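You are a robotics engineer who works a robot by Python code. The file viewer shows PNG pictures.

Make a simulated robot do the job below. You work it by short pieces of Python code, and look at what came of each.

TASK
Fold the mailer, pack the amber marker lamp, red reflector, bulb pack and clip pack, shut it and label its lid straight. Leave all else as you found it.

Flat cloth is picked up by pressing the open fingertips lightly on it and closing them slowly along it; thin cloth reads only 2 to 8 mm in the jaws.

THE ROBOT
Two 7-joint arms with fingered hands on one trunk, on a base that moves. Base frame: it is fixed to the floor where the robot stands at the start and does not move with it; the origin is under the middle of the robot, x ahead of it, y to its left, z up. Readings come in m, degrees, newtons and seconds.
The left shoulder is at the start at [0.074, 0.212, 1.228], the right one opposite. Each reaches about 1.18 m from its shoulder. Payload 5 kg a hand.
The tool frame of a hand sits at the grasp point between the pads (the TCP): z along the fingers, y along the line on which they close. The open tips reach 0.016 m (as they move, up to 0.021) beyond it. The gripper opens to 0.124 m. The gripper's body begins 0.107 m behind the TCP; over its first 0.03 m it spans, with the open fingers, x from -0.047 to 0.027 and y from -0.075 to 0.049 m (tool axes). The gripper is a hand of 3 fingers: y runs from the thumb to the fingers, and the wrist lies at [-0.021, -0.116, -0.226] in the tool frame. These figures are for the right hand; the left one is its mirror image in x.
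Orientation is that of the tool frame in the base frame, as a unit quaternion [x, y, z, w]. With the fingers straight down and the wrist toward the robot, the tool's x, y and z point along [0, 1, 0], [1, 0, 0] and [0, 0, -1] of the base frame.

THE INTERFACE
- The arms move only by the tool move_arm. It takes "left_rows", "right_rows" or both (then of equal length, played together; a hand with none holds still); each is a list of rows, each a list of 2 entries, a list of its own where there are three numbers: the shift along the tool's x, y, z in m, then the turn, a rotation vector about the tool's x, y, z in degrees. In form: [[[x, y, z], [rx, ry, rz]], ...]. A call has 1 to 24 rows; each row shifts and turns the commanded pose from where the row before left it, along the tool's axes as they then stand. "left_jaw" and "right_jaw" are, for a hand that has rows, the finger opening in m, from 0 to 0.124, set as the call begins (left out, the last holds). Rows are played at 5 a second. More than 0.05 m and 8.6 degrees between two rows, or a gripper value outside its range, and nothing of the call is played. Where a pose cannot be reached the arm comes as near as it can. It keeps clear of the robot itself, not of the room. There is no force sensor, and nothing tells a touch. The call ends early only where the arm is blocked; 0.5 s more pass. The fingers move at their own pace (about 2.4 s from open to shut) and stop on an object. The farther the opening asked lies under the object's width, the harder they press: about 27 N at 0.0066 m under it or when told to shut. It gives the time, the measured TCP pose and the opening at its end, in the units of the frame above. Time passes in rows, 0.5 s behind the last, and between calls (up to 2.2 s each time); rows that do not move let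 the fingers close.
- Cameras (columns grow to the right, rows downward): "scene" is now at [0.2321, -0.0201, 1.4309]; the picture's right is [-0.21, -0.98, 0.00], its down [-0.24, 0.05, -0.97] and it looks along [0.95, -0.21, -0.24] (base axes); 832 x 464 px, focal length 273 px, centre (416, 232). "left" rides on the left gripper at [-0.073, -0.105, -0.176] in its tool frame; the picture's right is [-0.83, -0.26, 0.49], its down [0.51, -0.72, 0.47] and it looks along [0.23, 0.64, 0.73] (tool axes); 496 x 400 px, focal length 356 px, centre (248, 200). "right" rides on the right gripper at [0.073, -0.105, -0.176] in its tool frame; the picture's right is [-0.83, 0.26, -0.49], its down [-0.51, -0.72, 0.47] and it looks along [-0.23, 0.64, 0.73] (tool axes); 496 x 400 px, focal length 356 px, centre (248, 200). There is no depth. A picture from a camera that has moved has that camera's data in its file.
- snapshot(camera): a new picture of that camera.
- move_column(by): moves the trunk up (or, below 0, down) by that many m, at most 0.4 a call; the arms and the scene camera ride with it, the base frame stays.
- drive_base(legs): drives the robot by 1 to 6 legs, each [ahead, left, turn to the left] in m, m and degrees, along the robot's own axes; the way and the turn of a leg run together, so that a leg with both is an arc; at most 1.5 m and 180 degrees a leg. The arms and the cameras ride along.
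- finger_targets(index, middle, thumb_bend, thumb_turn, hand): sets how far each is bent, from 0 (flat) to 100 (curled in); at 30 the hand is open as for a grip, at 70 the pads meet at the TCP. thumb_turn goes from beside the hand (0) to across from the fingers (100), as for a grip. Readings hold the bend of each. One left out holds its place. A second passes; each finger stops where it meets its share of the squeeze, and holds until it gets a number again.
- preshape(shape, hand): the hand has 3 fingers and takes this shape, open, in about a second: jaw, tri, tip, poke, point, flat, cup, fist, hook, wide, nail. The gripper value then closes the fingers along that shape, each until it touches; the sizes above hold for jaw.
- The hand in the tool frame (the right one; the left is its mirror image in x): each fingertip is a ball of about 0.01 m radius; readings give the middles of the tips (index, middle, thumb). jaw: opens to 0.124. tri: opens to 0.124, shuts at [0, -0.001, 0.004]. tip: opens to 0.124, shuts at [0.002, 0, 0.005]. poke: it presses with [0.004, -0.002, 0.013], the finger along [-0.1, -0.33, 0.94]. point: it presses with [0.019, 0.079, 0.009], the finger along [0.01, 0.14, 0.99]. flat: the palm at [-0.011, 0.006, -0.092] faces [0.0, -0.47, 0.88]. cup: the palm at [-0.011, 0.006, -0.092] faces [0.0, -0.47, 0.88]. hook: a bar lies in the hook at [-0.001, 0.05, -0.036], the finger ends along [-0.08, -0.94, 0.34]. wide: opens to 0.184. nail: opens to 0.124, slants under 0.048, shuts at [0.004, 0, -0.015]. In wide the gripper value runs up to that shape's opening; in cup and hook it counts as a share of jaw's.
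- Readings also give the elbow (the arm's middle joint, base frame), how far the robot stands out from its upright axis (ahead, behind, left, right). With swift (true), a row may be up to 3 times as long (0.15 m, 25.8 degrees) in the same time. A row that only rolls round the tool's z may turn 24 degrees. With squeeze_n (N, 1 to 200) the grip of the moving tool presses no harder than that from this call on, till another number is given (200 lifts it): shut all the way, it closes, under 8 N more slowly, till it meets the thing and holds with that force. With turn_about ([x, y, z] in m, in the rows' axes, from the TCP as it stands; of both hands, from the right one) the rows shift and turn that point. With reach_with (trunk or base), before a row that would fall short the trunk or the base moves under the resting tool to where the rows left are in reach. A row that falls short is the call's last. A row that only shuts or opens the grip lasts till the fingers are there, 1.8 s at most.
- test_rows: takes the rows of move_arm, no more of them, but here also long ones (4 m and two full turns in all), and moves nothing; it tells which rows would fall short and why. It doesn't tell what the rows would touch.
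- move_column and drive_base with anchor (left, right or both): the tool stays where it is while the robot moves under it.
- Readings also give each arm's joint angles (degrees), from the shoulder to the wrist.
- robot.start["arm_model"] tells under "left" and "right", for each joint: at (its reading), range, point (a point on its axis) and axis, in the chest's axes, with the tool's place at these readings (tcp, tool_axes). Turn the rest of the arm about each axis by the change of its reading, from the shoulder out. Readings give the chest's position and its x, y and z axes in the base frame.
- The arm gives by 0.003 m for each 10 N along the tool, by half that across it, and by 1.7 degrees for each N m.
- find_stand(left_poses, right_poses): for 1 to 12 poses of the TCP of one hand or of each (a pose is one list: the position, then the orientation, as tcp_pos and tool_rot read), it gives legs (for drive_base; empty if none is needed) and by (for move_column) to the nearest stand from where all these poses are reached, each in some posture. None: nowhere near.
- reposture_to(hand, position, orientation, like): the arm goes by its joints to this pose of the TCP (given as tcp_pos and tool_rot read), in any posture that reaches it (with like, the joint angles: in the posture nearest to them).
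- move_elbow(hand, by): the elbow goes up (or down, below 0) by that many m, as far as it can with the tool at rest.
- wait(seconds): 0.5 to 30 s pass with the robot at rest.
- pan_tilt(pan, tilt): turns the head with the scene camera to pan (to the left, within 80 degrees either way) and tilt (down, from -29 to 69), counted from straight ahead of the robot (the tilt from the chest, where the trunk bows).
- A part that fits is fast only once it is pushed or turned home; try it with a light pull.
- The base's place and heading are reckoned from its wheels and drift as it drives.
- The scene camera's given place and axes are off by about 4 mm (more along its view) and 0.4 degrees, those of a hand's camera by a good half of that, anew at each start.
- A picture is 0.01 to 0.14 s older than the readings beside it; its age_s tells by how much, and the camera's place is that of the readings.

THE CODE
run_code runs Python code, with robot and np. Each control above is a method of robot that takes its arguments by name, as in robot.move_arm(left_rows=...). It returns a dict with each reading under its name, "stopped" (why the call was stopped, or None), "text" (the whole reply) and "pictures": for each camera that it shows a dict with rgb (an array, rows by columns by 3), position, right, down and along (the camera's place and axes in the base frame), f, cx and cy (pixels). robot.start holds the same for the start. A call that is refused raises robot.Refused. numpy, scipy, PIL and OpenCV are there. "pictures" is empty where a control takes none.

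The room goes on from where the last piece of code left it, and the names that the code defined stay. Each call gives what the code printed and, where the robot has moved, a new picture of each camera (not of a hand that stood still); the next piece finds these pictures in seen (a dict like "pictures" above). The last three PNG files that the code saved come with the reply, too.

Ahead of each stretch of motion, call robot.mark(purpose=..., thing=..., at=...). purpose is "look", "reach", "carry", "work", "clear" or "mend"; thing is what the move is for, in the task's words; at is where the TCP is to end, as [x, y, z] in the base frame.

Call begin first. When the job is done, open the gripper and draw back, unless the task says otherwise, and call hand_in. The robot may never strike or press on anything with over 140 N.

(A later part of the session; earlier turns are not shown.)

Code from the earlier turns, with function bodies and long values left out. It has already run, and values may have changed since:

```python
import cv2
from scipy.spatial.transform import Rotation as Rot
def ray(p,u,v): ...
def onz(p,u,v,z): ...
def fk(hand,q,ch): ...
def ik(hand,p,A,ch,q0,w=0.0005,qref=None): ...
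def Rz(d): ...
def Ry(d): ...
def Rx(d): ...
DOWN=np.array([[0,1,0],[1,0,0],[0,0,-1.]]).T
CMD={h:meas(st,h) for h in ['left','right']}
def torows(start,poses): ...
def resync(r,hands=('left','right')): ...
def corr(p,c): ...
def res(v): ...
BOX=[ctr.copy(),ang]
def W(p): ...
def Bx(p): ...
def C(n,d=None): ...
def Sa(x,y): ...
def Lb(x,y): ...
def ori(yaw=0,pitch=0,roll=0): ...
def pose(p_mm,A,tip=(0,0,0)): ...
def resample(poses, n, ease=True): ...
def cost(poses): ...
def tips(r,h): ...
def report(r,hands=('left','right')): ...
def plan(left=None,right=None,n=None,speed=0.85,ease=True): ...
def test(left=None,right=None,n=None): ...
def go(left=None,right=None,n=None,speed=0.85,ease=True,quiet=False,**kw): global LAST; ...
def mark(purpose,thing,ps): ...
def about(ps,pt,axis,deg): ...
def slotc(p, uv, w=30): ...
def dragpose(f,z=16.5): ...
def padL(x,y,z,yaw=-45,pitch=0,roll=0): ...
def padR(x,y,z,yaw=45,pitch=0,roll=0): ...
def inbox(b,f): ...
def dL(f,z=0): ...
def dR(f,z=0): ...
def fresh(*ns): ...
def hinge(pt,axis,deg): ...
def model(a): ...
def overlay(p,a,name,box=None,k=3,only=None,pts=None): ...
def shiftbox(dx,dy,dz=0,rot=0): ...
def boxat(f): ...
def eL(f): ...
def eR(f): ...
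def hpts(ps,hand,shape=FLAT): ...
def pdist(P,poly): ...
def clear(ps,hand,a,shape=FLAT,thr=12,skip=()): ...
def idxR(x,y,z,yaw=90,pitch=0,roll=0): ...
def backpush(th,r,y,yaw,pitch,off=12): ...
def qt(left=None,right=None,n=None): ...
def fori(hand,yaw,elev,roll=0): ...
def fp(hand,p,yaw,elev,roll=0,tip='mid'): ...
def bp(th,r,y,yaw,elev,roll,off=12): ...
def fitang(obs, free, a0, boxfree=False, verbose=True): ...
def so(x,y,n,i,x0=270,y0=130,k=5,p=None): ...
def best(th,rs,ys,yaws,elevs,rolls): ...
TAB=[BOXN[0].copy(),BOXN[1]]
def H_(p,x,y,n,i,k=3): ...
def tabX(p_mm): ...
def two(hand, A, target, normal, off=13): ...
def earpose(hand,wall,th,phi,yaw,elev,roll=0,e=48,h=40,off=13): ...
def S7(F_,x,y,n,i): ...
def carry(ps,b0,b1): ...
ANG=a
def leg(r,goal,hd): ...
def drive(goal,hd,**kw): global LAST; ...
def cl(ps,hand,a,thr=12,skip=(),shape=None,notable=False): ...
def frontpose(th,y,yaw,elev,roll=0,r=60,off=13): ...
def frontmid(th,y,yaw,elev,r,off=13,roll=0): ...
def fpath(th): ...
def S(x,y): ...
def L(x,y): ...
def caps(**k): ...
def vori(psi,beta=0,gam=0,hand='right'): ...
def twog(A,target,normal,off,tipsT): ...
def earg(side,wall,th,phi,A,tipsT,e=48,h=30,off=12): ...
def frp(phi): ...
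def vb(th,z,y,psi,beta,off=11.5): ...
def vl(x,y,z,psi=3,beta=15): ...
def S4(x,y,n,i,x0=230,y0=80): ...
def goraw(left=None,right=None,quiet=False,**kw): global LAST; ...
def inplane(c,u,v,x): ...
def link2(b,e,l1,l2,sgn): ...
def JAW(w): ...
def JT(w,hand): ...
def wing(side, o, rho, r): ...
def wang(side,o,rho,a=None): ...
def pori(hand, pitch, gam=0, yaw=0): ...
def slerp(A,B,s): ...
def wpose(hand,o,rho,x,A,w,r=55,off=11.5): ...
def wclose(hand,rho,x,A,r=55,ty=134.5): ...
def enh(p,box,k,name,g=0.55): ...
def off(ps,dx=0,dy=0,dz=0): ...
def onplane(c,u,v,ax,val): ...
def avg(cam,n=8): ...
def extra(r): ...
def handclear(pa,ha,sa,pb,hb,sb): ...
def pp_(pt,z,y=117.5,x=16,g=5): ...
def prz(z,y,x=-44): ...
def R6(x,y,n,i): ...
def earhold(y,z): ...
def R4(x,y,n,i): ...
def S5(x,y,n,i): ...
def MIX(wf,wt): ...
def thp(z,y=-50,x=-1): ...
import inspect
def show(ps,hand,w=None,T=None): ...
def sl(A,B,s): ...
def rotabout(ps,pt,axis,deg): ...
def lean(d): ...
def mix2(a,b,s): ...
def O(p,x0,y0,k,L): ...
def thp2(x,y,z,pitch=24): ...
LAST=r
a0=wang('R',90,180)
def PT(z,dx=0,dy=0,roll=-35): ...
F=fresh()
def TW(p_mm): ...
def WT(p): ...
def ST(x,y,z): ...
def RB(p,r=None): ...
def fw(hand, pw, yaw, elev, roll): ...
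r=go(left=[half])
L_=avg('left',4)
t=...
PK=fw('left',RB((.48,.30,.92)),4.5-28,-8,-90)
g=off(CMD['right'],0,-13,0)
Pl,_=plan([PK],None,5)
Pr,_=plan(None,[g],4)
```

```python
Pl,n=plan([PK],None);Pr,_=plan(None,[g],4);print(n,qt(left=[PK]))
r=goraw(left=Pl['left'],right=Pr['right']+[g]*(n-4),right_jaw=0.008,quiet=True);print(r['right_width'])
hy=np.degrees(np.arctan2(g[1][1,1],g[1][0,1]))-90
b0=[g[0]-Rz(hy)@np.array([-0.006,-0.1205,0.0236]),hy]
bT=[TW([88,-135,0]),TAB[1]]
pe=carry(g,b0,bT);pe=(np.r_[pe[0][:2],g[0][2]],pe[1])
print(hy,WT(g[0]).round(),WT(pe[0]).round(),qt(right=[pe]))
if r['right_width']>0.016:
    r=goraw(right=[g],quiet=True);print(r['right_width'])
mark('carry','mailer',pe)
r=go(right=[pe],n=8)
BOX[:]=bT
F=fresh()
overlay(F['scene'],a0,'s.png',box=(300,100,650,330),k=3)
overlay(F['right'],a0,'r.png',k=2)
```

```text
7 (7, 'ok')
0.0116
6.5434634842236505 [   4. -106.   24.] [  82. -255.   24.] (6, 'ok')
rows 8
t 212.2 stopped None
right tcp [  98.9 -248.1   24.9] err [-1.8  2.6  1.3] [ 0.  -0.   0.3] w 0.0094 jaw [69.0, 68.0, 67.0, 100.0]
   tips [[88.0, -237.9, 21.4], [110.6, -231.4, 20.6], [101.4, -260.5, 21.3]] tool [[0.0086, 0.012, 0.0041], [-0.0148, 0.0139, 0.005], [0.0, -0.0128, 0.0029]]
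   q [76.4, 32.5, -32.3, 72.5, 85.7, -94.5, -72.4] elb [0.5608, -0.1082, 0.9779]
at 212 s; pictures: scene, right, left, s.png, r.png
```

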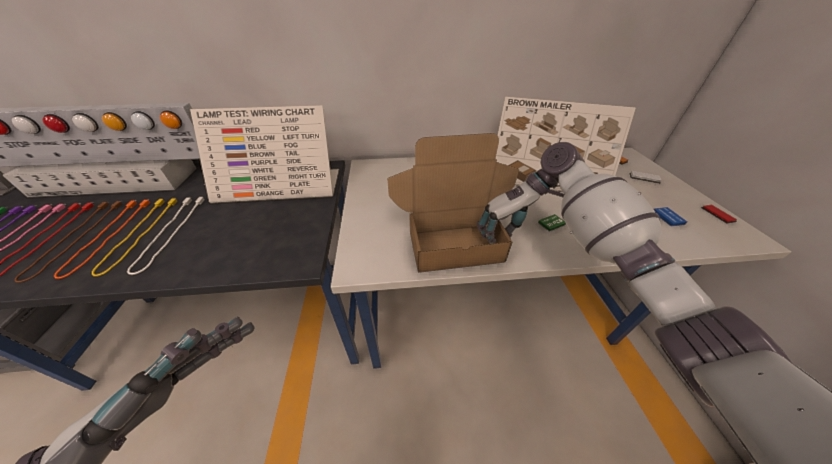

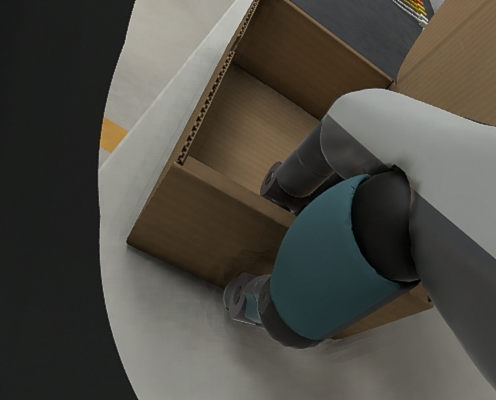

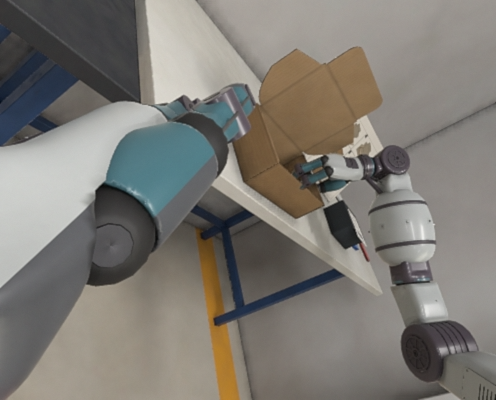

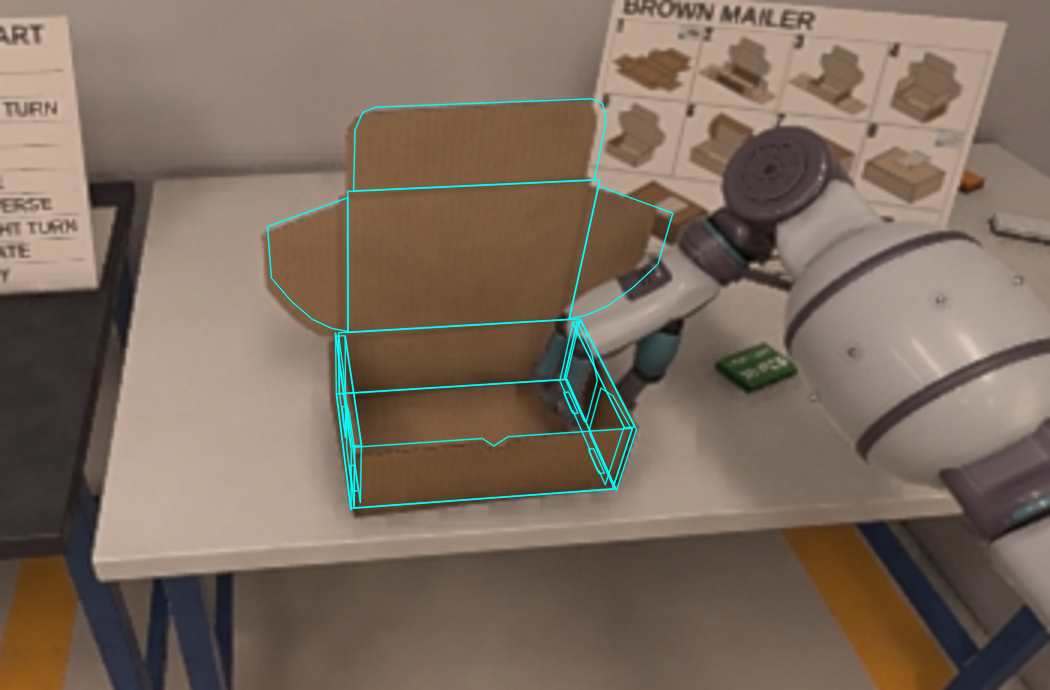

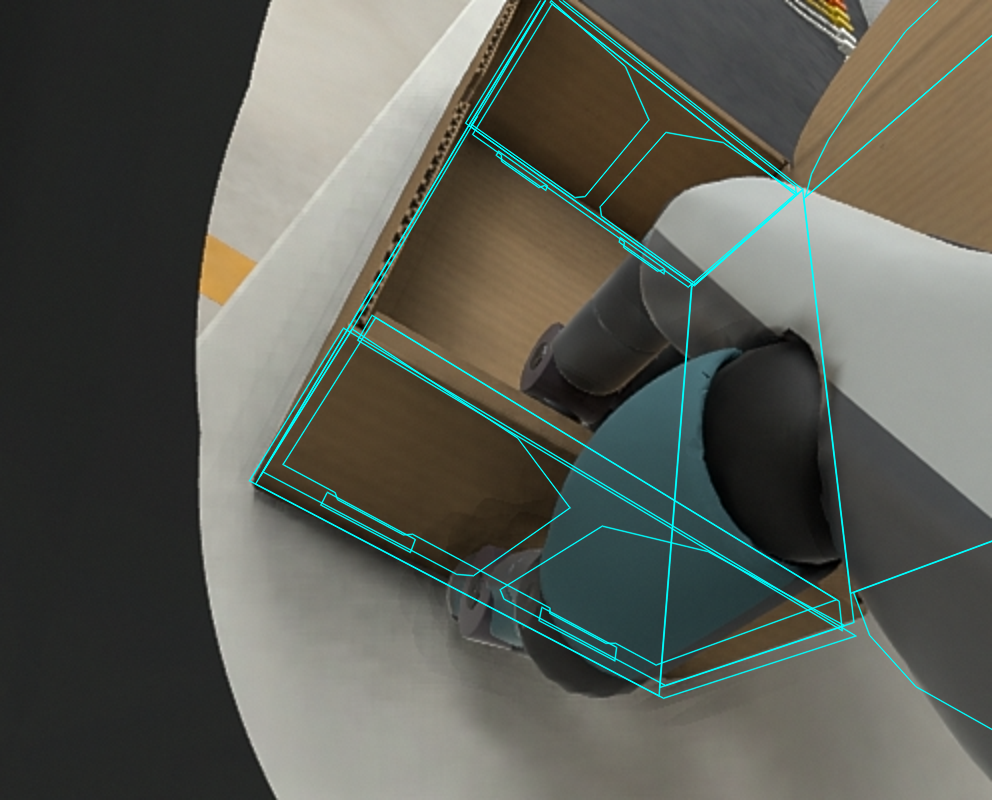

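```python
S_=avg('scene',4);L2=avg('left',4)
enh(S_,(560,230,832,464),4,'s.png',0.6)
enh(L_,(248,120,496,400),4,'l.png',0.6)
enh(L2,(150,150,496,400),3,'l2.png',0.6)
```

```text
at 212 s; pictures: s.png, l.png, l2.png
```

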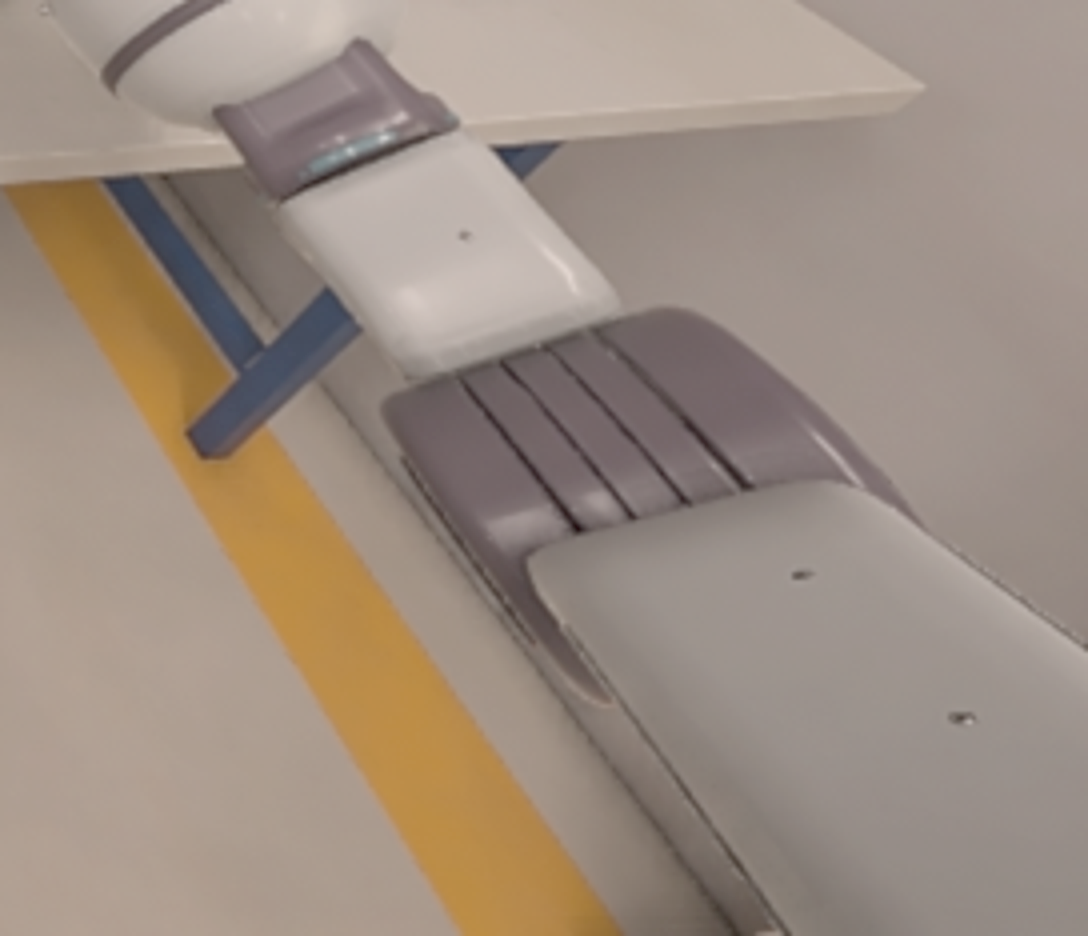

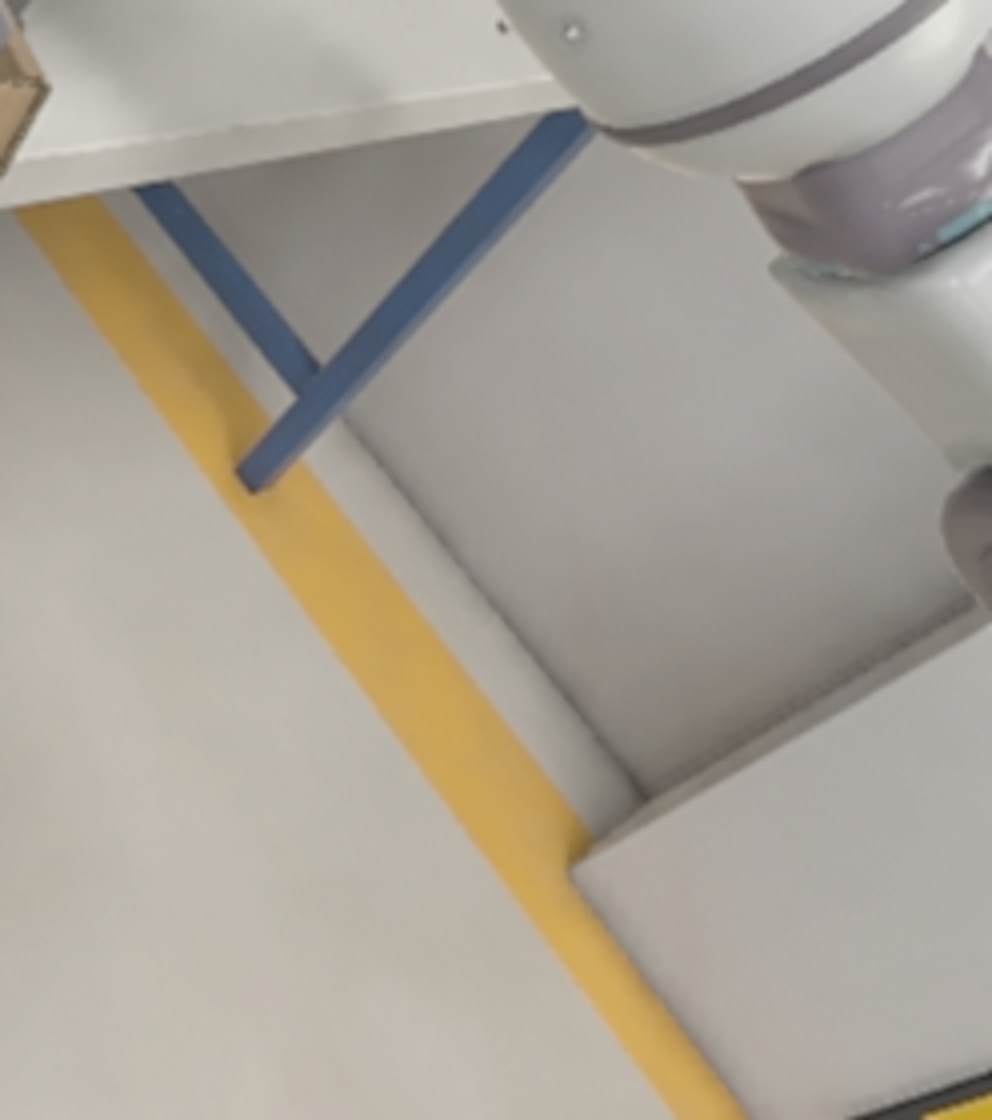

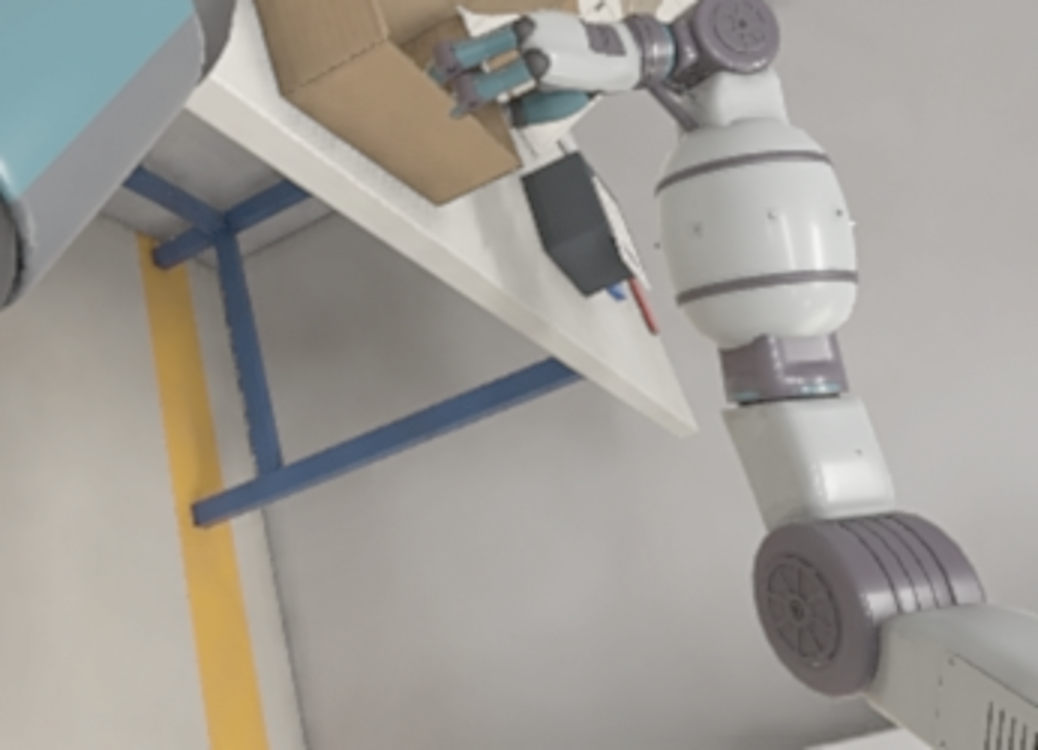

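```python
for uv in ((345,420),(650,800),(572,870),(745,1115),(252,490)): print(uv,WT(onz(L_,248+uv[0]/4,120+uv[1]/4,0))[:2].round())
for uv in ((165,180),(740,930),(205,457)): print(uv,WT(onz(S_,560+uv[0]/4,230+uv[1]/4,0))[:2].round())
# card: bottom corners on the table, top corners on a plane leaning back
def dn(yaw,pitch=0,roll=0): return Rz(TAB[1]+yaw)@Ry(-pitch)@Rx(roll)@DOWN
def tp(x,y,z,yaw,pitch=0,roll=0): return (TW([x,y,z]),dn(yaw,pitch,roll))
def plist(p): return [float(v) for v in p[0]]+[float(v) for v in Rot.from_matrix(p[1]).as_quat()]
ps=[tp(530,-920,8,-20),tp(530,-920,150,-20),tp(150,-1030,6,-90),tp(150,-853,6,-90),tp(164,-449,6,0),tp(80,-110,10,80),tp(80,-160,130,80)]
print(robot.find_stand(right_poses=[plist(p) for p in ps])['text'])
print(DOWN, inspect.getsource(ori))
```

```text
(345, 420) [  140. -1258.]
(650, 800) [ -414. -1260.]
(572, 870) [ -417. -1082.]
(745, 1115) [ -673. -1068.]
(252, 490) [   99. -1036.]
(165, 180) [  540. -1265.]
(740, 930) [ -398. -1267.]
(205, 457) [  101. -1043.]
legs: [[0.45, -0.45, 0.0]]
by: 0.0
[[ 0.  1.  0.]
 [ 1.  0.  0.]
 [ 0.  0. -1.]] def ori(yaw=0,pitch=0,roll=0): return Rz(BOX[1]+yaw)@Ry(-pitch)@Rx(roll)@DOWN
at 212 s; pictures: scene
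```

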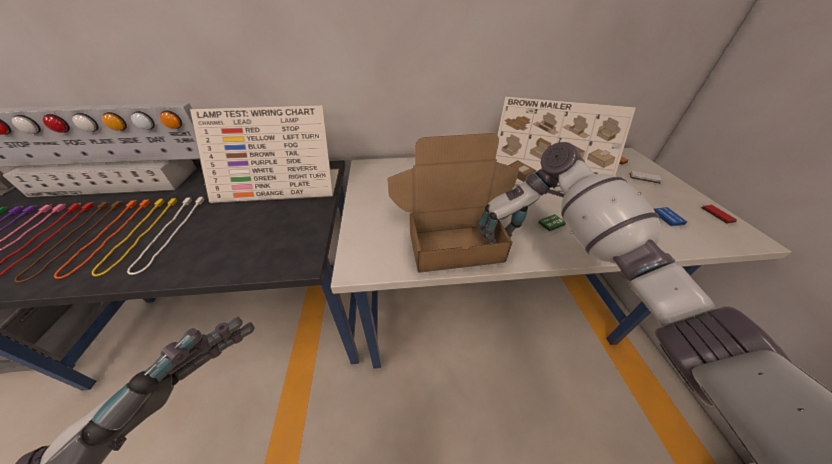

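```python
def chest_at(tx,ty,th):
    x,y,h=LAST['robot x, y, heading'];c=np.array(LAST['chest position']);Cm=np.array(LAST['chest axes']).T
    b=TW([tx,ty,0]);b[2]=0;R=Rz(TAB[1]+th-h)
    return (b+R@(c-np.array([x,y,0])),R@Cm)
def best_ik(hand,p,ch,q0):
    q,e=ik(hand,p[0],p[1],ch,np.array(q0,float));return q,e,fk(hand,q,ch)[2]
qs=[60,20,-30,100,10,-90,0]
P={'amber':tp(530,-920,8,-20),'amber90':tp(530,-920,8,-70),'red':tp(150,-1030,6,-90),'red0':tp(150,-1030,6,0),'bulb':tp(150,-853,6,-90),'clip':tp(164,-449,6,0),'box90':tp(80,-100,10,90),'box0':tp(90,-100,10,0),'up':tp(80,-160,130,80)}
for st in ((-450,-520,20),(-400,-500,15),(-420,-560,25)):
    ch=chest_at(*st);print(st)
    for n,p in P.items():
        q,e,pts=best_ik('right',p,ch,qs);print('  ',n,q.round(),round(e,3),'elb',WT(pts[3]).round(),'wr',WT(pts[5]).round())
```

```text
(-450, -520, 20)
   amber [ 57.  37.  10.  76.  15. -78.  21.] 0.0 elb [  -7. -900.   95.] wr [ 414. -900.  234.]
   amber90 [ 67.  33.   2.  67. -11. -97.  67.] 0.0 elb [  44. -843.  117.] wr [ 470. -818.  234.]
   red [  34.   13.   43.  121.  -31. -114.   48.] 0.0 elb [-193. -794.  -48.] wr [ 129. -914.  232.]
   red0 [ 21.  19.  59. 120.  37. -96. -19.] 0.0 elb [-281. -886.  -32.] wr [   34. -1051.   232.]
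   bulb [  40.   -4.   30.  127.  -52. -115.   48.] 0.0 elb [-194. -635.  -55.] wr [ 129. -737.  232.]
   clip [  37.    9.  -19.  130.  -12. -106.   34.] 0.0 elb [-183. -717.  -55.] wr [  48. -470.  232.]
   box90 [ 61.  -1. -40.  99.  36. -88. -18.] 0.0 elb [ -54. -570.   20.] wr [ 101. -216.  236.]
   box0 [  53.  -15.  -44.   97.  -28. -108.   54.] 0.0 elb [-154. -479.    8.] wr [ -26. -121.  236.]
   up [  65.    0.  -35.  112.   35. -102.   -4.] 0.0 elb [ -23. -572.   41.] wr [  81. -278.  356.]
(-400, -500, 15)
   amber [ 55.  34.   9.  82.  15. -80.  20.] 0.0 elb [   0. -898.   75.] wr [ 414. -900.  234.]
   amber90 [  64.   29.    2.   75.  -13. -100.   64.] 0.0 elb [  52. -839.   90.] wr [ 470. -818.  234.]
   red [  33.   11.   41.  124.  -30. -113.   46.] 0.0 elb [-182. -780.  -54.] wr [ 129. -914.  232.]
   red0 [ 20.  19.  58. 122.  39. -97. -21.] 0.0 elb [-273. -874.  -34.] wr [   34. -1051.   232.]
   bulb [  36.   -6.   27.  132.  -52. -115.   46.] 0.0 elb [-186. -627.  -60.] wr [ 129. -737.  232.]
   clip [  35.    8.  -24.  134.  -14. -107.   33.] 0.0 elb [-176. -716.  -61.] wr [  48. -470.  232.]
   box90 [ 58.  -3. -45. 104.  34. -90. -16.] 0.0 elb [ -37. -570.    7.] wr [ 101. -216.  236.]
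   box0 [  80.   -2.  -78.  101.   15. -115.   93.] 0.0 elb [  80. -536.  121.] wr [ -26. -121.  236.]
   up [  62.   -3.  -40.  117.   34. -104.   -2.] 0.0 elb [  -4. -566.   30.] wr [  81. -278.  356.]
(-420, -560, 25)
   amber [ 48.  35.  20.  86.  12. -83.  21.] 0.0 elb [   7. -913.   60.] wr [ 414. -900.  234.]
   amber90 [  58.   32.   11.   78.  -14. -103.   65.] 0.0 elb [  58. -859.   78.] wr [ 470. -818.  234.]
   red [  31.    8.   49.  128.  -33. -115.   46.] 0.0 elb [-180. -789.  -60.] wr [ 129. -914.  232.]
   red0 [ 16.  14.  66. 127.  38. -98. -18.] 0.0 elb [-277. -892.  -41.] wr [   34. -1051.   232.]
   bulb [  37.   -8.   33.  134.  -56. -115.   47.] 0.0 elb [-190. -633.  -58.] wr [ 129. -737.  232.]
   clip [  35.    8.  -19.  132.  -17. -109.   36.] 0.0 elb [-157. -733.  -60.] wr [  48. -470.  232.]
   box90 [ 60.  -1. -39. 100.  33. -88. -14.] 0.0 elb [ -23. -581.   17.] wr [ 101. -216.  236.]
   box0 [  78.    0.  -69.   96.   10. -115.   90.] 0.0 elb [  63. -536.  109.] wr [ -26. -121.  236.]
   up [  64.    0.  -35.  114.   32. -103.   -0.] 0.0 elb [   5. -577.   37.] wr [  81. -278.  356.]
at 212 s; pictures: none, as the robot has not moved
```

```python
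def rp(p,yaw): return (RB(p),Rz(LAST['robot x, y, heading'][2]+yaw)@DOWN)
c=CMD['right']
pre=rp((.66,-.52,1.04),-20)
path=[off(c,0,-2,100),pre]
path=[off(c,0,0,40),off(c,-8,-10,110),(off(c,-60,-120,190)[0],slerp(c[1],pre[1],0.4)),pre]
print(qt(right=path))
P_,n=plan(None,path)
for p in P_['right'][:8]: print(WT(p[0]).round(),cl(p,'right',a0,shape=JAW(40),thr=15,notable=True)[:3])
enh(avg('scene',4),(380,120,560,280),6,'s.png',0.7)
```

```text
(20, 'ok')
[  82. -255.   48.] [(13, 'idx2', 'iR'), (13, 'mid2', 'iR')]
[  79. -259.   89.] [(11, 'idx2', 'iR'), (11, 'idx2', 'sR'), (11, 'mid2', 'iR')]
[  74. -265.  130.] []
[  67. -281.  145.] []
[  59. -298.  157.] []
[  51. -315.  170.] []
[  43. -332.  182.] []
[  35. -349.  194.] []
at 212 s; pictures: scene, s.png
```

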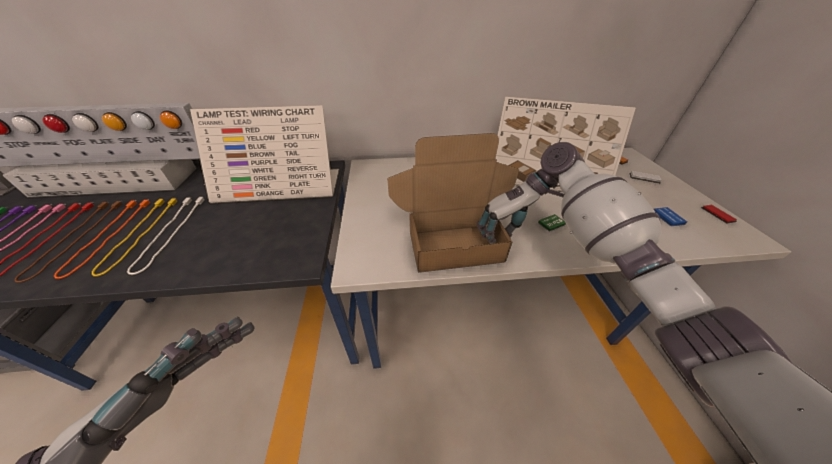

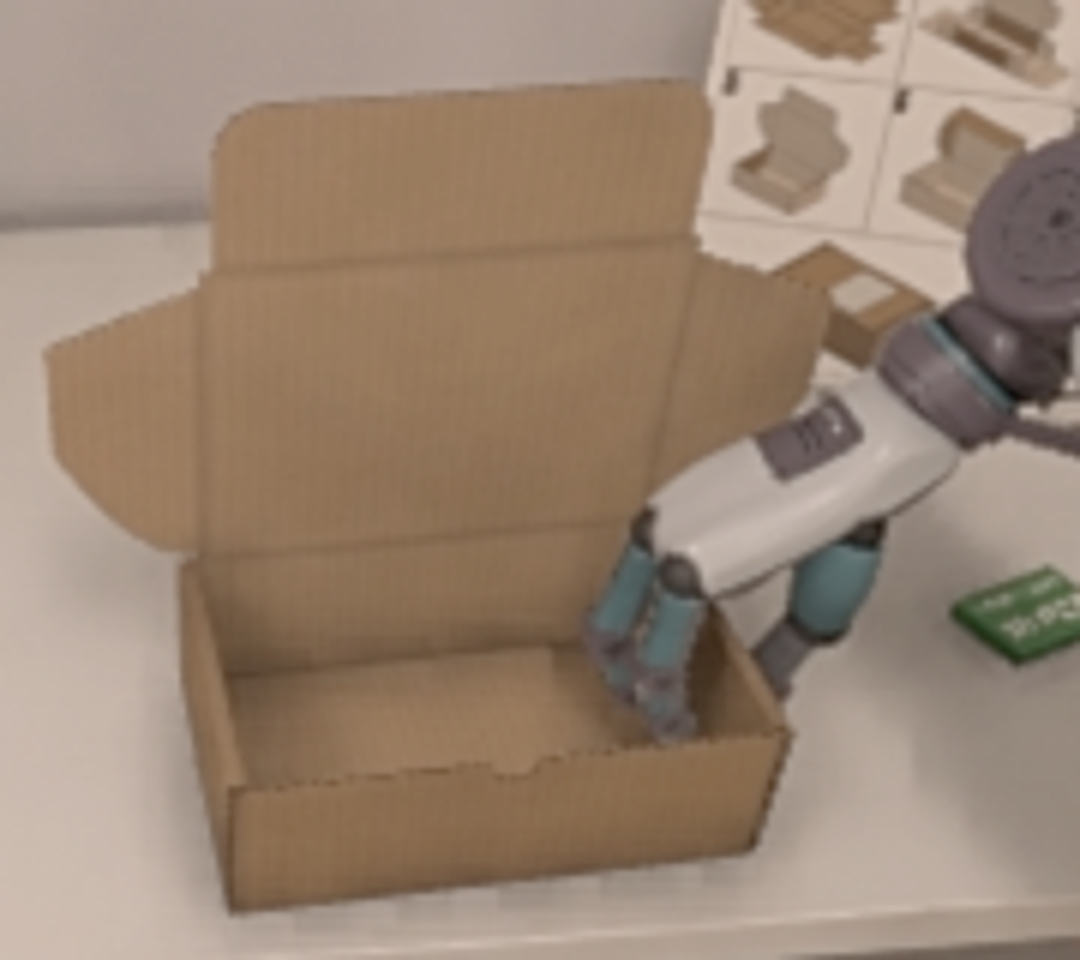

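```python
mark('clear','mailer',pre)
r=goraw(right=[c,c,off(c,0,0,10)]+P_['right'],right_jaw=0.062)
F=fresh('scene')
overlay(F['scene'],a0,'s.png',box=(300,100,650,330),k=3)
```

```text
t 218.8 stopped None
left tcp [-402.8  432.6  130.1] err [-0.9  0.4  1.1] [-0.2  0.  -0.1] w 0.0001 flat [0.0, 0.0, 70.0, 0.0]
   tips [[-280.2, 450.9, 133.3], [-272.4, 446.8, 100.2], [-322.9, 480.6, 175.8]] tool [[-0.0162, 0.1194, -0.0295], [0.0153, 0.1315, -0.024], [-0.051, 0.0694, -0.058]]
   q [-7.7, 14.6, 41.3, 134.4, 111.0, -73.8, 26.0] elb [-0.0725, 0.6568, 0.8414]
right tcp [-168.4 -383.9  220.5] err [-1.5  2.1  1. ] [-0.4  0.3  0.2] w 0.0599 jaw [50.0, 50.0, 52.0, 100.0]
   tips [[-127.6, -393.3, 216.2], [-137.8, -416.1, 215.8], [-206.3, -366.4, 216.6]] tool [[0.0091, 0.0408, 0.0046], [-0.0159, 0.0414, 0.0049], [-0.0005, -0.0418, 0.0036]]
   q [50.9, 70.5, -5.3, 116.3, 54.0, -87.7, 43.8] elb [0.3429, -0.3347, 1.0915]
at 219 s; pictures: scene, right, s.png
```

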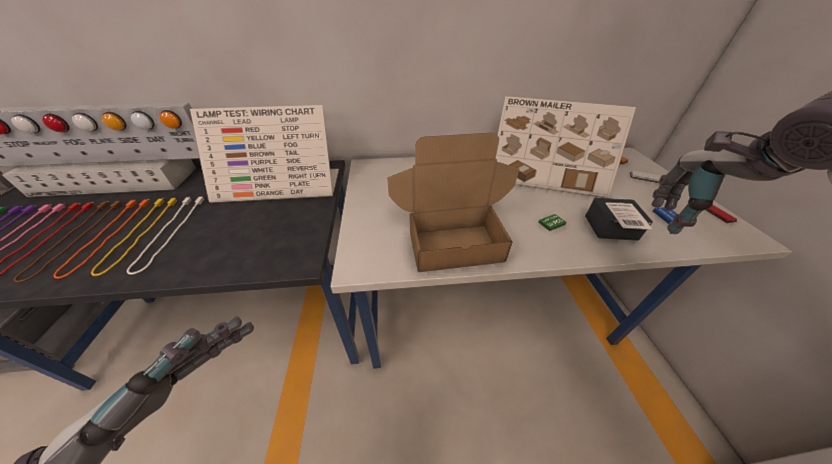

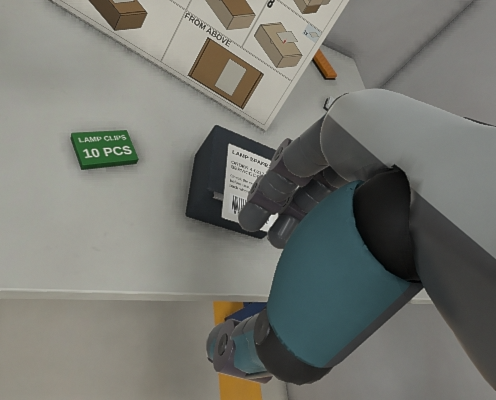

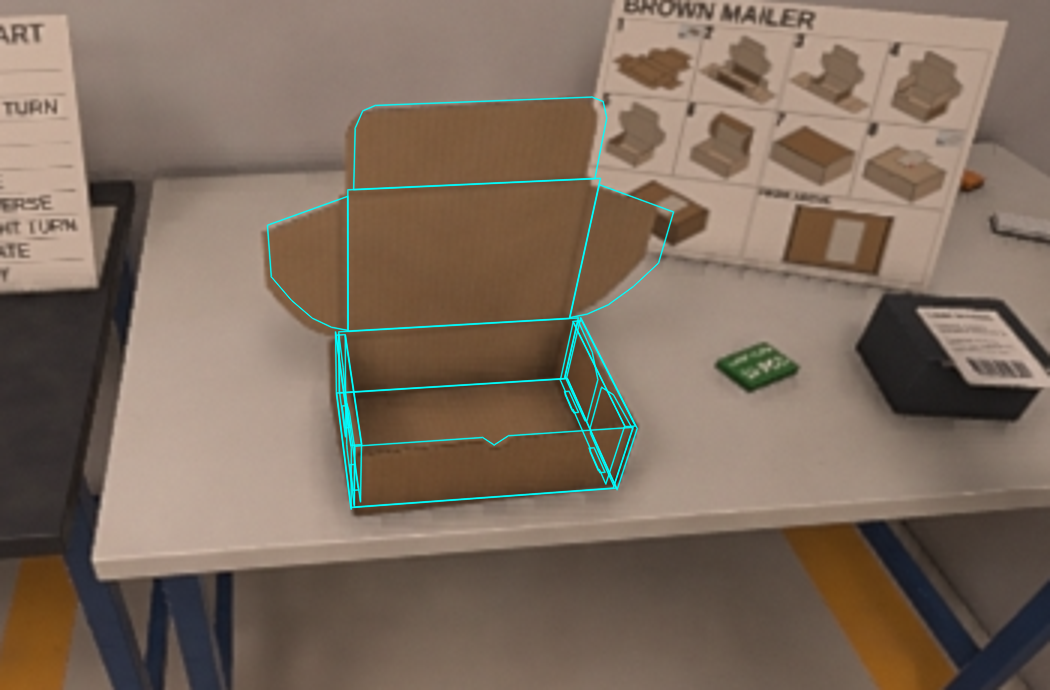

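```python
S1=avg('scene',8);R1=avg('right',8)
enh(R1,(160,0,360,140),6,'r.png',0.8)
enh(R1,(50,110,290,250),5,'r2.png',0.8)
enh(S1,(380,120,560,280),6,'s.png',0.7)
print(LAST['stands out'])
```

```text
[0.737, 0.263, 0.571, 0.753]
at 219 s; pictures: r.png, r2.png, s.png
```

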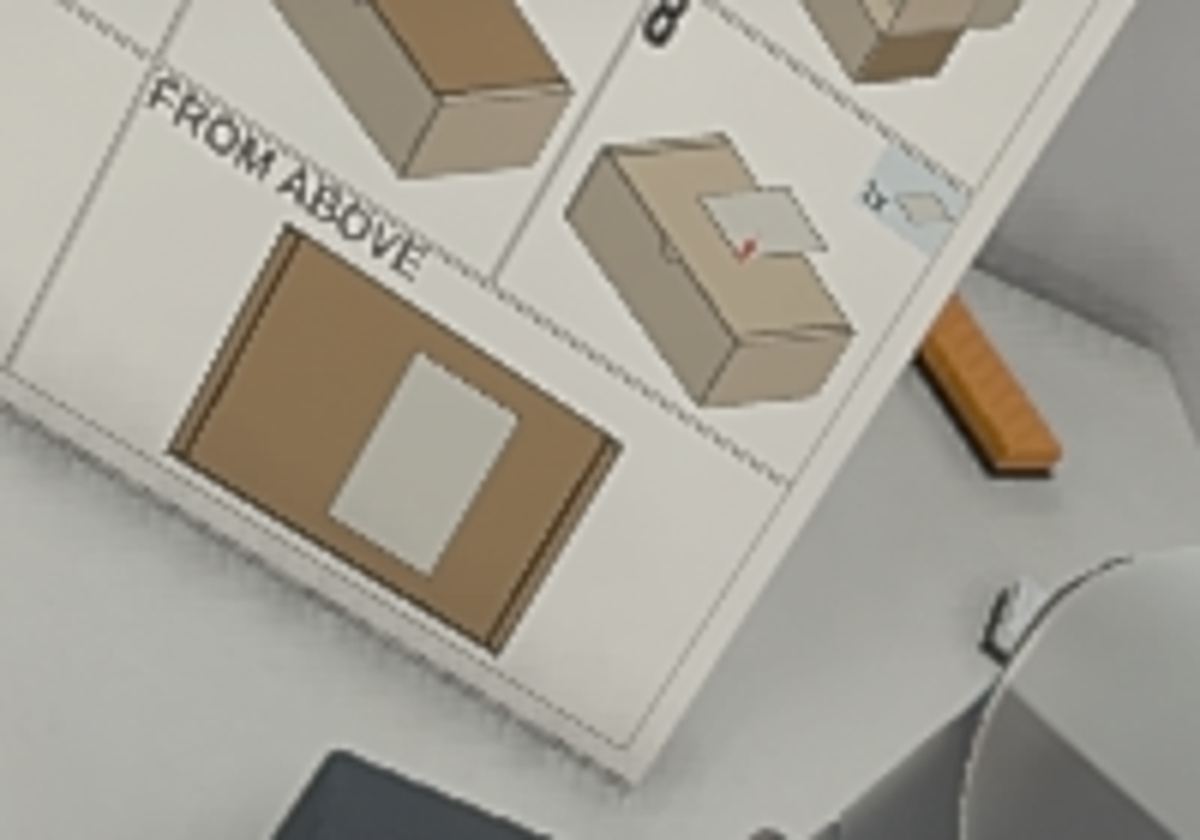

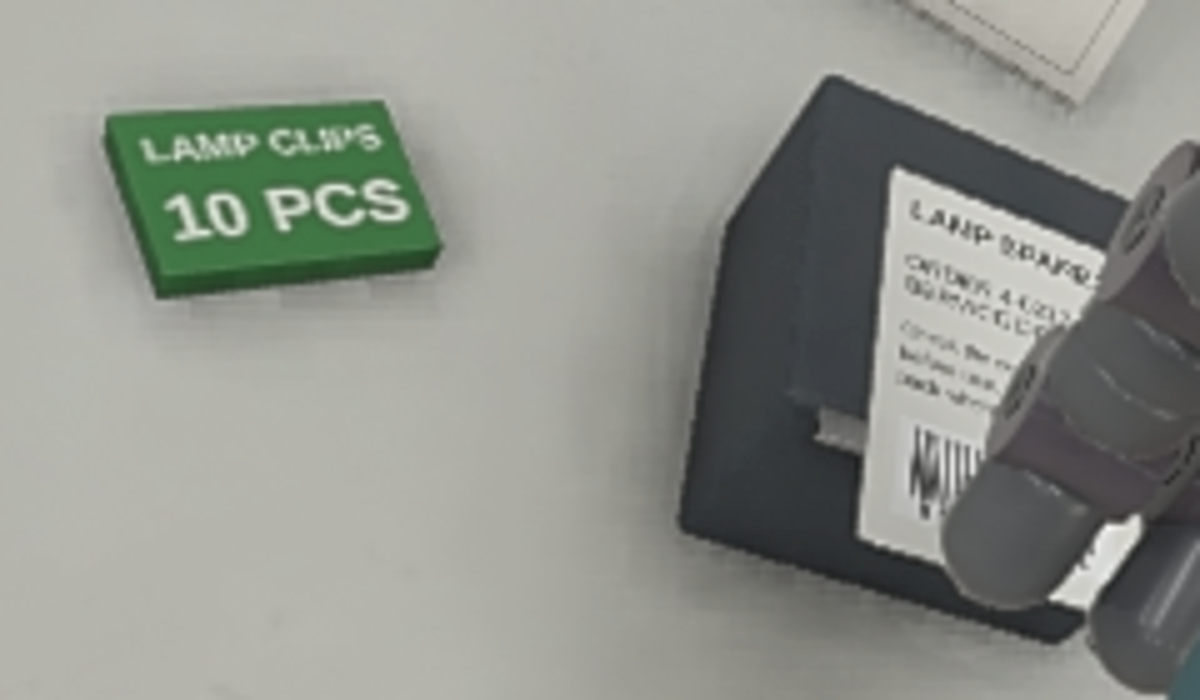

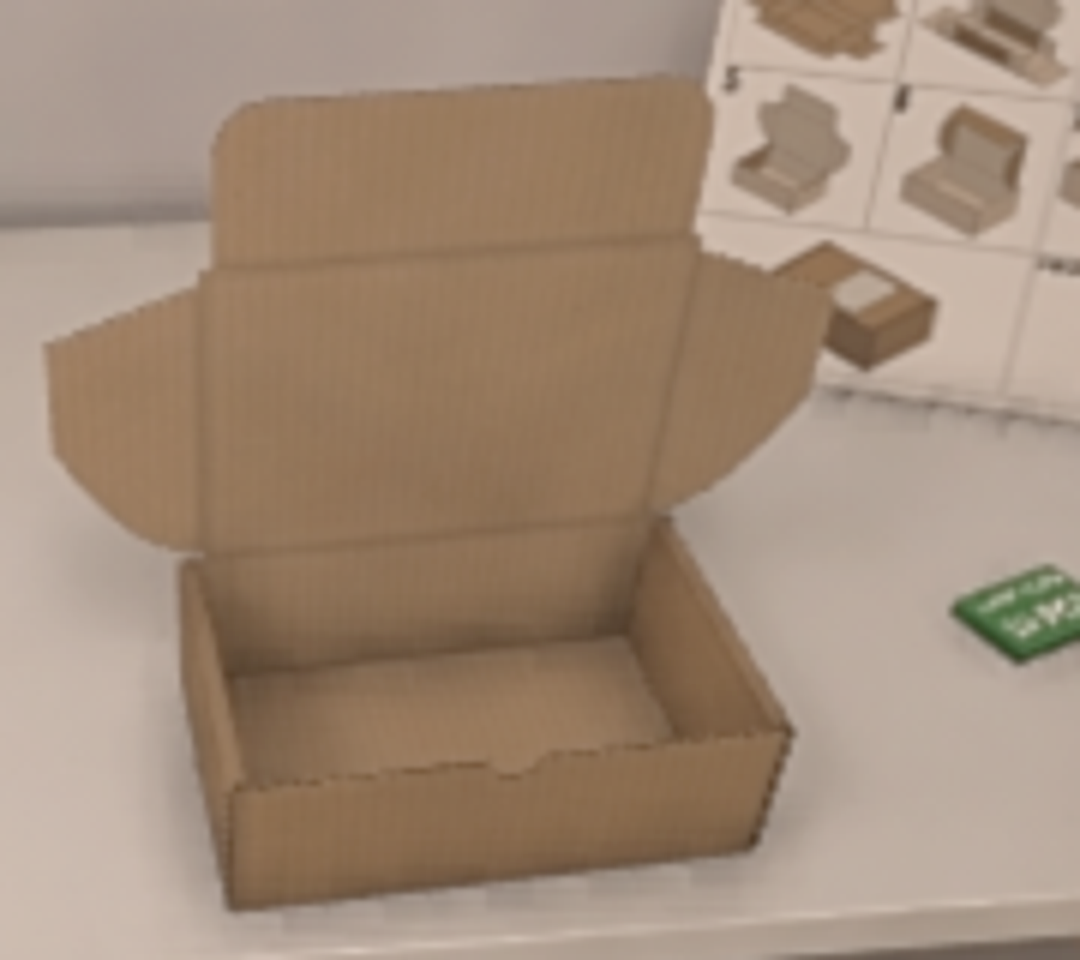

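```python
Hh=cv2.getPerspectiveTransform(np.float32([(288,226),(623,445),(497,654),(168,450)]),np.float32([(79,123.5),(79,-123.5),(-79,-123.5),(-79,123.5)]))
lab=cv2.perspectiveTransform(np.float32([[(421,351),(520,416),(429,577),(328,514)]]),Hh)[0];print('label on drawing',lab.round(1),lab.mean(0))
ZT=0.8185
def T1(p,x0,y0,k,x,y,z): return WT(onz(p,x0+x/k,y0+y/k,ZT+z))[:2].round(1)
print('clip bottom',T1(R1,50,110,5,158,299,0),T1(R1,50,110,5,436,267,0))
for z in (.010,.012): print(z,[T1(R1,50,110,5,*q,z).tolist() for q in ((107,116),(384,100),(441,245),(158,276))])
print('amber base',T1(R1,160,0,6,996,477,0),T1(R1,160,0,6,1054,476,0),T1(R1,160,0,6,917,363,0))
for z in (.012,.016,.02): print(z,[T1(R1,160,0,6,*q,z).tolist() for q in ((1008,458),(1061,455),(956,297),(925,338))])
print('card R bottom',T1(R1,160,0,6,632,787,0))
print('disp',T1(R1,50,110,5,680,527,0),T1(R1,50,110,5,1063,645,0),T1(R1,50,110,5,727,224,0))
obs=O(S1,380,120,6,[(231,909,'front',0),(233,790,'front',1),(786,732,'front',5),(752,848,'front',6),(201,272,'lid',1),(699,237,'lid',2),(45,346,'dL',5),(52,452,'dL',4),(829,290,'dR',5),(811,393,'dR',4),(668,517,'back',2),(192,560,'back',1)])
a1,b1=fitang(obs,['back','lid','dR','dL','front'],a0,boxfree=True)
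BOX[:]=b1;ANG.update(a0);ANG.update({k:a1[k] for k in ('dR','dL','lid','back','front')});print(WT(BOX[0]).round(),BOX[1]-TAB[1])
```

```text
label on drawing [[ 59.4  16.2]
 [ 59.  -57.7]
 [-59.5 -59.5]
 [-59.5  16.7]] [ -0.1613369 -21.056206 ]
clip bottom [ 122.5 -439. ] [ 148. -505.]
0.01 [[166.9, -421.9], [192.6, -487.3], [148.0, -503.7], [122.3, -437.6]]
0.012 [[165.3, -421.8], [190.8, -486.9], [146.5, -503.2], [120.9, -437.5]]
amber base [ 504.9 -948.2] [ 522.  -985.3] [ 560.4 -922.2]
0.012 [[501.0, -943.0], [518.2, -977.2], [599.1, -944.4], [558.9, -916.4]]
0.016 [[494.3, -937.5], [511.3, -971.3], [591.4, -938.9], [551.6, -911.1]]
0.02 [[487.6, -932.0], [504.4, -965.4], [583.6, -933.3], [544.3, -905.8]]
card R bottom [ 274.8 -732. ]
disp [  78.7 -571.1] [  56.4 -688.6] [ 184.5 -590.6]
{'back': np.float64(94.8), 'lid': np.float64(-7.6), 'dR': np.float64(-1.9), 'dL': np.float64(-0.4), 'front': np.float64(88.3), 'dx': np.float64(-2.8), 'dy': np.float64(0.9), 'rot': np.float64(2.8)} res [ 0.3 -0.1  0.3 -0.1  0.3 -0.2 -1.   0.3  0.1 -0.4  0.8 -0.5 -0.9  0.  -0.6  0.2  1.6 -1.   0.2 -0.8 -0.3  0.6 -0.9  0.6]
[  85. -134.    0.] 2.8360933400470696
at 219 s; pictures: none, as the robot has not moved
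```

```python
enh(S1,(480,85,680,215),6,'s.png',0.8)
o1,d1=ray(R1,160+632/6,787/6);o2,d2=ray(R1,160+1135/6,0);nrm=np.cross(d1,d2)
for uv in ((635,107),(609,197)):
    o,d=ray(S1,*uv);t=((o1-o)@nrm)/(d@nrm);print(uv,WT(o+t*d).round())
```

```text
(635, 107) [ 438. -804.  256.]
(609, 197) [ 279. -734.    0.]
at 219 s; pictures: s.png
```

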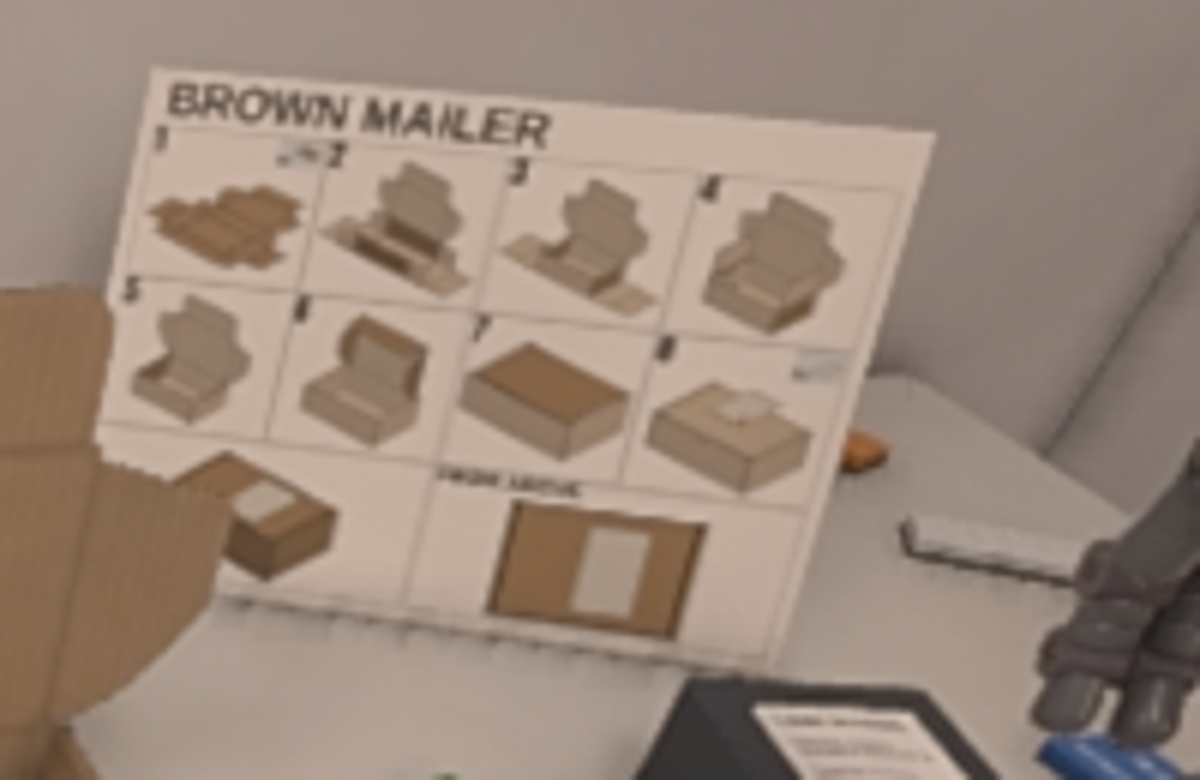

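```python
FA=[(0,.052),(.06,.042),(.12,.072),(.18,.08),(.24,.075),(.30,.05),(.38,.05),(.45,.085)]
def segd(P,a,b):
    t=np.clip((P-a)@(b-a)/((b-a)@(b-a)),0,1);return np.linalg.norm(P-a-t*(b-a))
def boxd(P,c,h,ang=0):
    q=np.abs(Rz(-ang)@(P-np.array(c,float)))-np.array(h,float);return np.linalg.norm(np.maximum(q,0))+min(q.max(),0)
CARD=np.array([(279,-734,0),(438,-804,256),(600,-395,256),(441,-325,0)],float)
def obst(P):
    return {'table':boxd(P,(315,-450,-17),(339,643,15)),'disp':boxd(P,(105,-637,50),(85,62,50),-10.7),'card':float(pdist(P[None],CARD)[0]),'wall':P[1]+1260,'pillar':boxd(P,(-620,-1200,0),(205,125,2000))}
def armclear(pts,ps=None,w=60,hand='right'):
    e,wr=WT(pts[3]),WT(pts[5]);u=(e-wr)/np.linalg.norm(e-wr);out={}
    S=[(wr+u*s*1000,r_*1000,'fa%d'%(s*100)) for s,r_ in FA]
    if ps is not None:
        for n,(P,rr) in hpts(ps,hand,JAW(w)).items():
            for q,r_ in zip(P[::3],rr[::3]): S.append((WT(W(q/1000)),r_,n))
    for P,r_,n in S:
        for k,d in obst(P).items():
            if k=='table' and n[:2] in ('id','mi','th'): continue
            if k not in out or d-r_<out[k][0]: out[k]=(round(d-r_),n)
    return {k:v for k,v in out.items() if v[0]<90}
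ch=chest_at(-450,-590,18)
P={'pre':tp(339,-881,220,-2),'mid':tp(480,-960,130,20),'amber':tp(560,-945,14,25),'red0':tp(148,-1031,14,3),'red90':tp(148,-1031,14,-87),'bulb':tp(150,-853,14,2),'clip21':tp(157,-463,14,21),'clip69':tp(157,-463,14,-69),'box90':tp(97,-124,20,90),'boxF':tp(51,-134,20,90),'up':tp(80,-150,130,80)}
for q0 in ([40,15,20,120,0,-100,10],[50,40,0,115,30,-90,30]):
  print(q0)
  for n,p in P.items():
    q,e,pts=best_ik('right',p,ch,q0);print('  ',n,q.round(),round(e,3),'elb',WT(pts[3]).round(),armclear(pts,p,100))
```

```text
[40, 15, 20, 120, 0, -100, 10]
   pre [  58.   31.   18.  116.   22. -115.    9.] 0.0 elb [ -13. -943.   73.] {'table': (-16, 'fa45'), 'card': (63, 'idx1')}
   mid [ 66.  30.  24.  83.  28. -97. -26.] 0.0 elb [  26. -925.  104.] {'table': (17, 'fa45')}
   amber [ 71.  27.  22.  61.  27. -81. -38.] 0.0 elb [  53. -896.  122.] {'table': (37, 'fa45')}
   red0 [ 23.  16.  52. 126.  34. -99. -17.] 0.0 elb [-280. -929.  -45.] {'table': (64, 'fa18')}
   red90 [  37.    6.   36.  125.  -39. -115.   45.] 0.0 elb [-190. -807.  -57.] {'table': (10, 'fa24')}
   bulb [  23.   11.   30.  138.   18. -100.   -0.] 0.0 elb [-290. -878.  -61.] {'table': (60, 'fa18')}
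   clip21 [  38.   -2.  -16.  127.   -7. -101.   10.] 0.0 elb [-211. -713.  -60.] {'table': (27, 'fa24'), 'disp': (-2, 'fa18')}
   clip69 [  40.  -23.  -17.  111.  -67. -115.   69.] 0.242 elb [-257. -546.  -15.] {'table': (52, 'fa24'), 'disp': (33, 'mid1')}
   box90 [ 57. -19. -27.  90.  20. -94. -33.] 0.0 elb [-136. -530.   29.] {'table': (35, 'fa45')}
   boxF [ 53. -18. -31.  97.  20. -96. -30.] 0.0 elb [-158. -546.   10.] {'table': (48, 'fa24')}
   up [  60.  -20.  -28.  101.   17. -105.  -19.] 0.0 elb [-117. -518.   47.] {'table': (21, 'fa45'), 'disp': (73, 'fa45')}
[50, 40, 0, 115, 30, -90, 30]
   pre [  52.   49.    9.  116.   40. -105.   28.] 0.0 elb [  -49. -1070.   140.] {'table': (56, 'fa45'), 'card': (63, 'idx1')}
   mid [ 60.  48.   5.  83.  50. -84. -10.] 0.0 elb [  -15. -1051.   155.] {'table': (69, 'fa45')}
   amber [ 68.  41.  -1.  61.  48. -72. -26.] 0.0 elb [  31. -986.  150.] {'table': (65, 'fa45')}
   red0 [  8.  28.  47. 126.  43. -87.  -1.] 0.0 elb [ -347. -1043.    13.] {'table': (74, 'palmA'), 'pillar': (-15, 'fa45')}
   red90 [   3.   69.   15.  125.   39. -115.  126.] 0.0 elb [ -211. -1210.   246.] {'table': (74, 'palmA'), 'wall': (-40, 'fa45')}
   bulb [ 11.  33.  22. 138.  28. -90.  24.] 0.0 elb [ -307. -1055.    21.] {'table': (74, 'palmA'), 'pillar': (19, 'fa45')}
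   clip21 [  48.   21.  -32.  127.    9. -100.   37.] 0.0 elb [ -93. -858.  -12.] {'table': (-14, 'fa45'), 'disp': (-38, 'fa18')}
   clip69 [  40.  -23.  -17.  111.  -67. -115.   69.] 0.242 elb [-257. -546.  -15.] {'table': (52, 'fa24'), 'disp': (33, 'mid1')}
   box90 [ 68.  -4. -45.  90.  39. -84. -16.] 0.0 elb [ -24. -614.   55.] {'table': (-31, 'fa45'), 'disp': (-38, 'fa45')}
   boxF [ 65.  -3. -48.  97.  37. -86. -11.] 0.0 elb [ -36. -627.   40.] {'table': (-44, 'fa45'), 'disp': (-29, 'fa45')}
   up [ 73.  -4. -44. 101.  37. -95.   1.] 0.0 elb [   6. -610.   84.] {'table': (-3, 'fa45'), 'disp': (-67, 'fa45')}
at 219 s; pictures: none, as the robot has not moved
```

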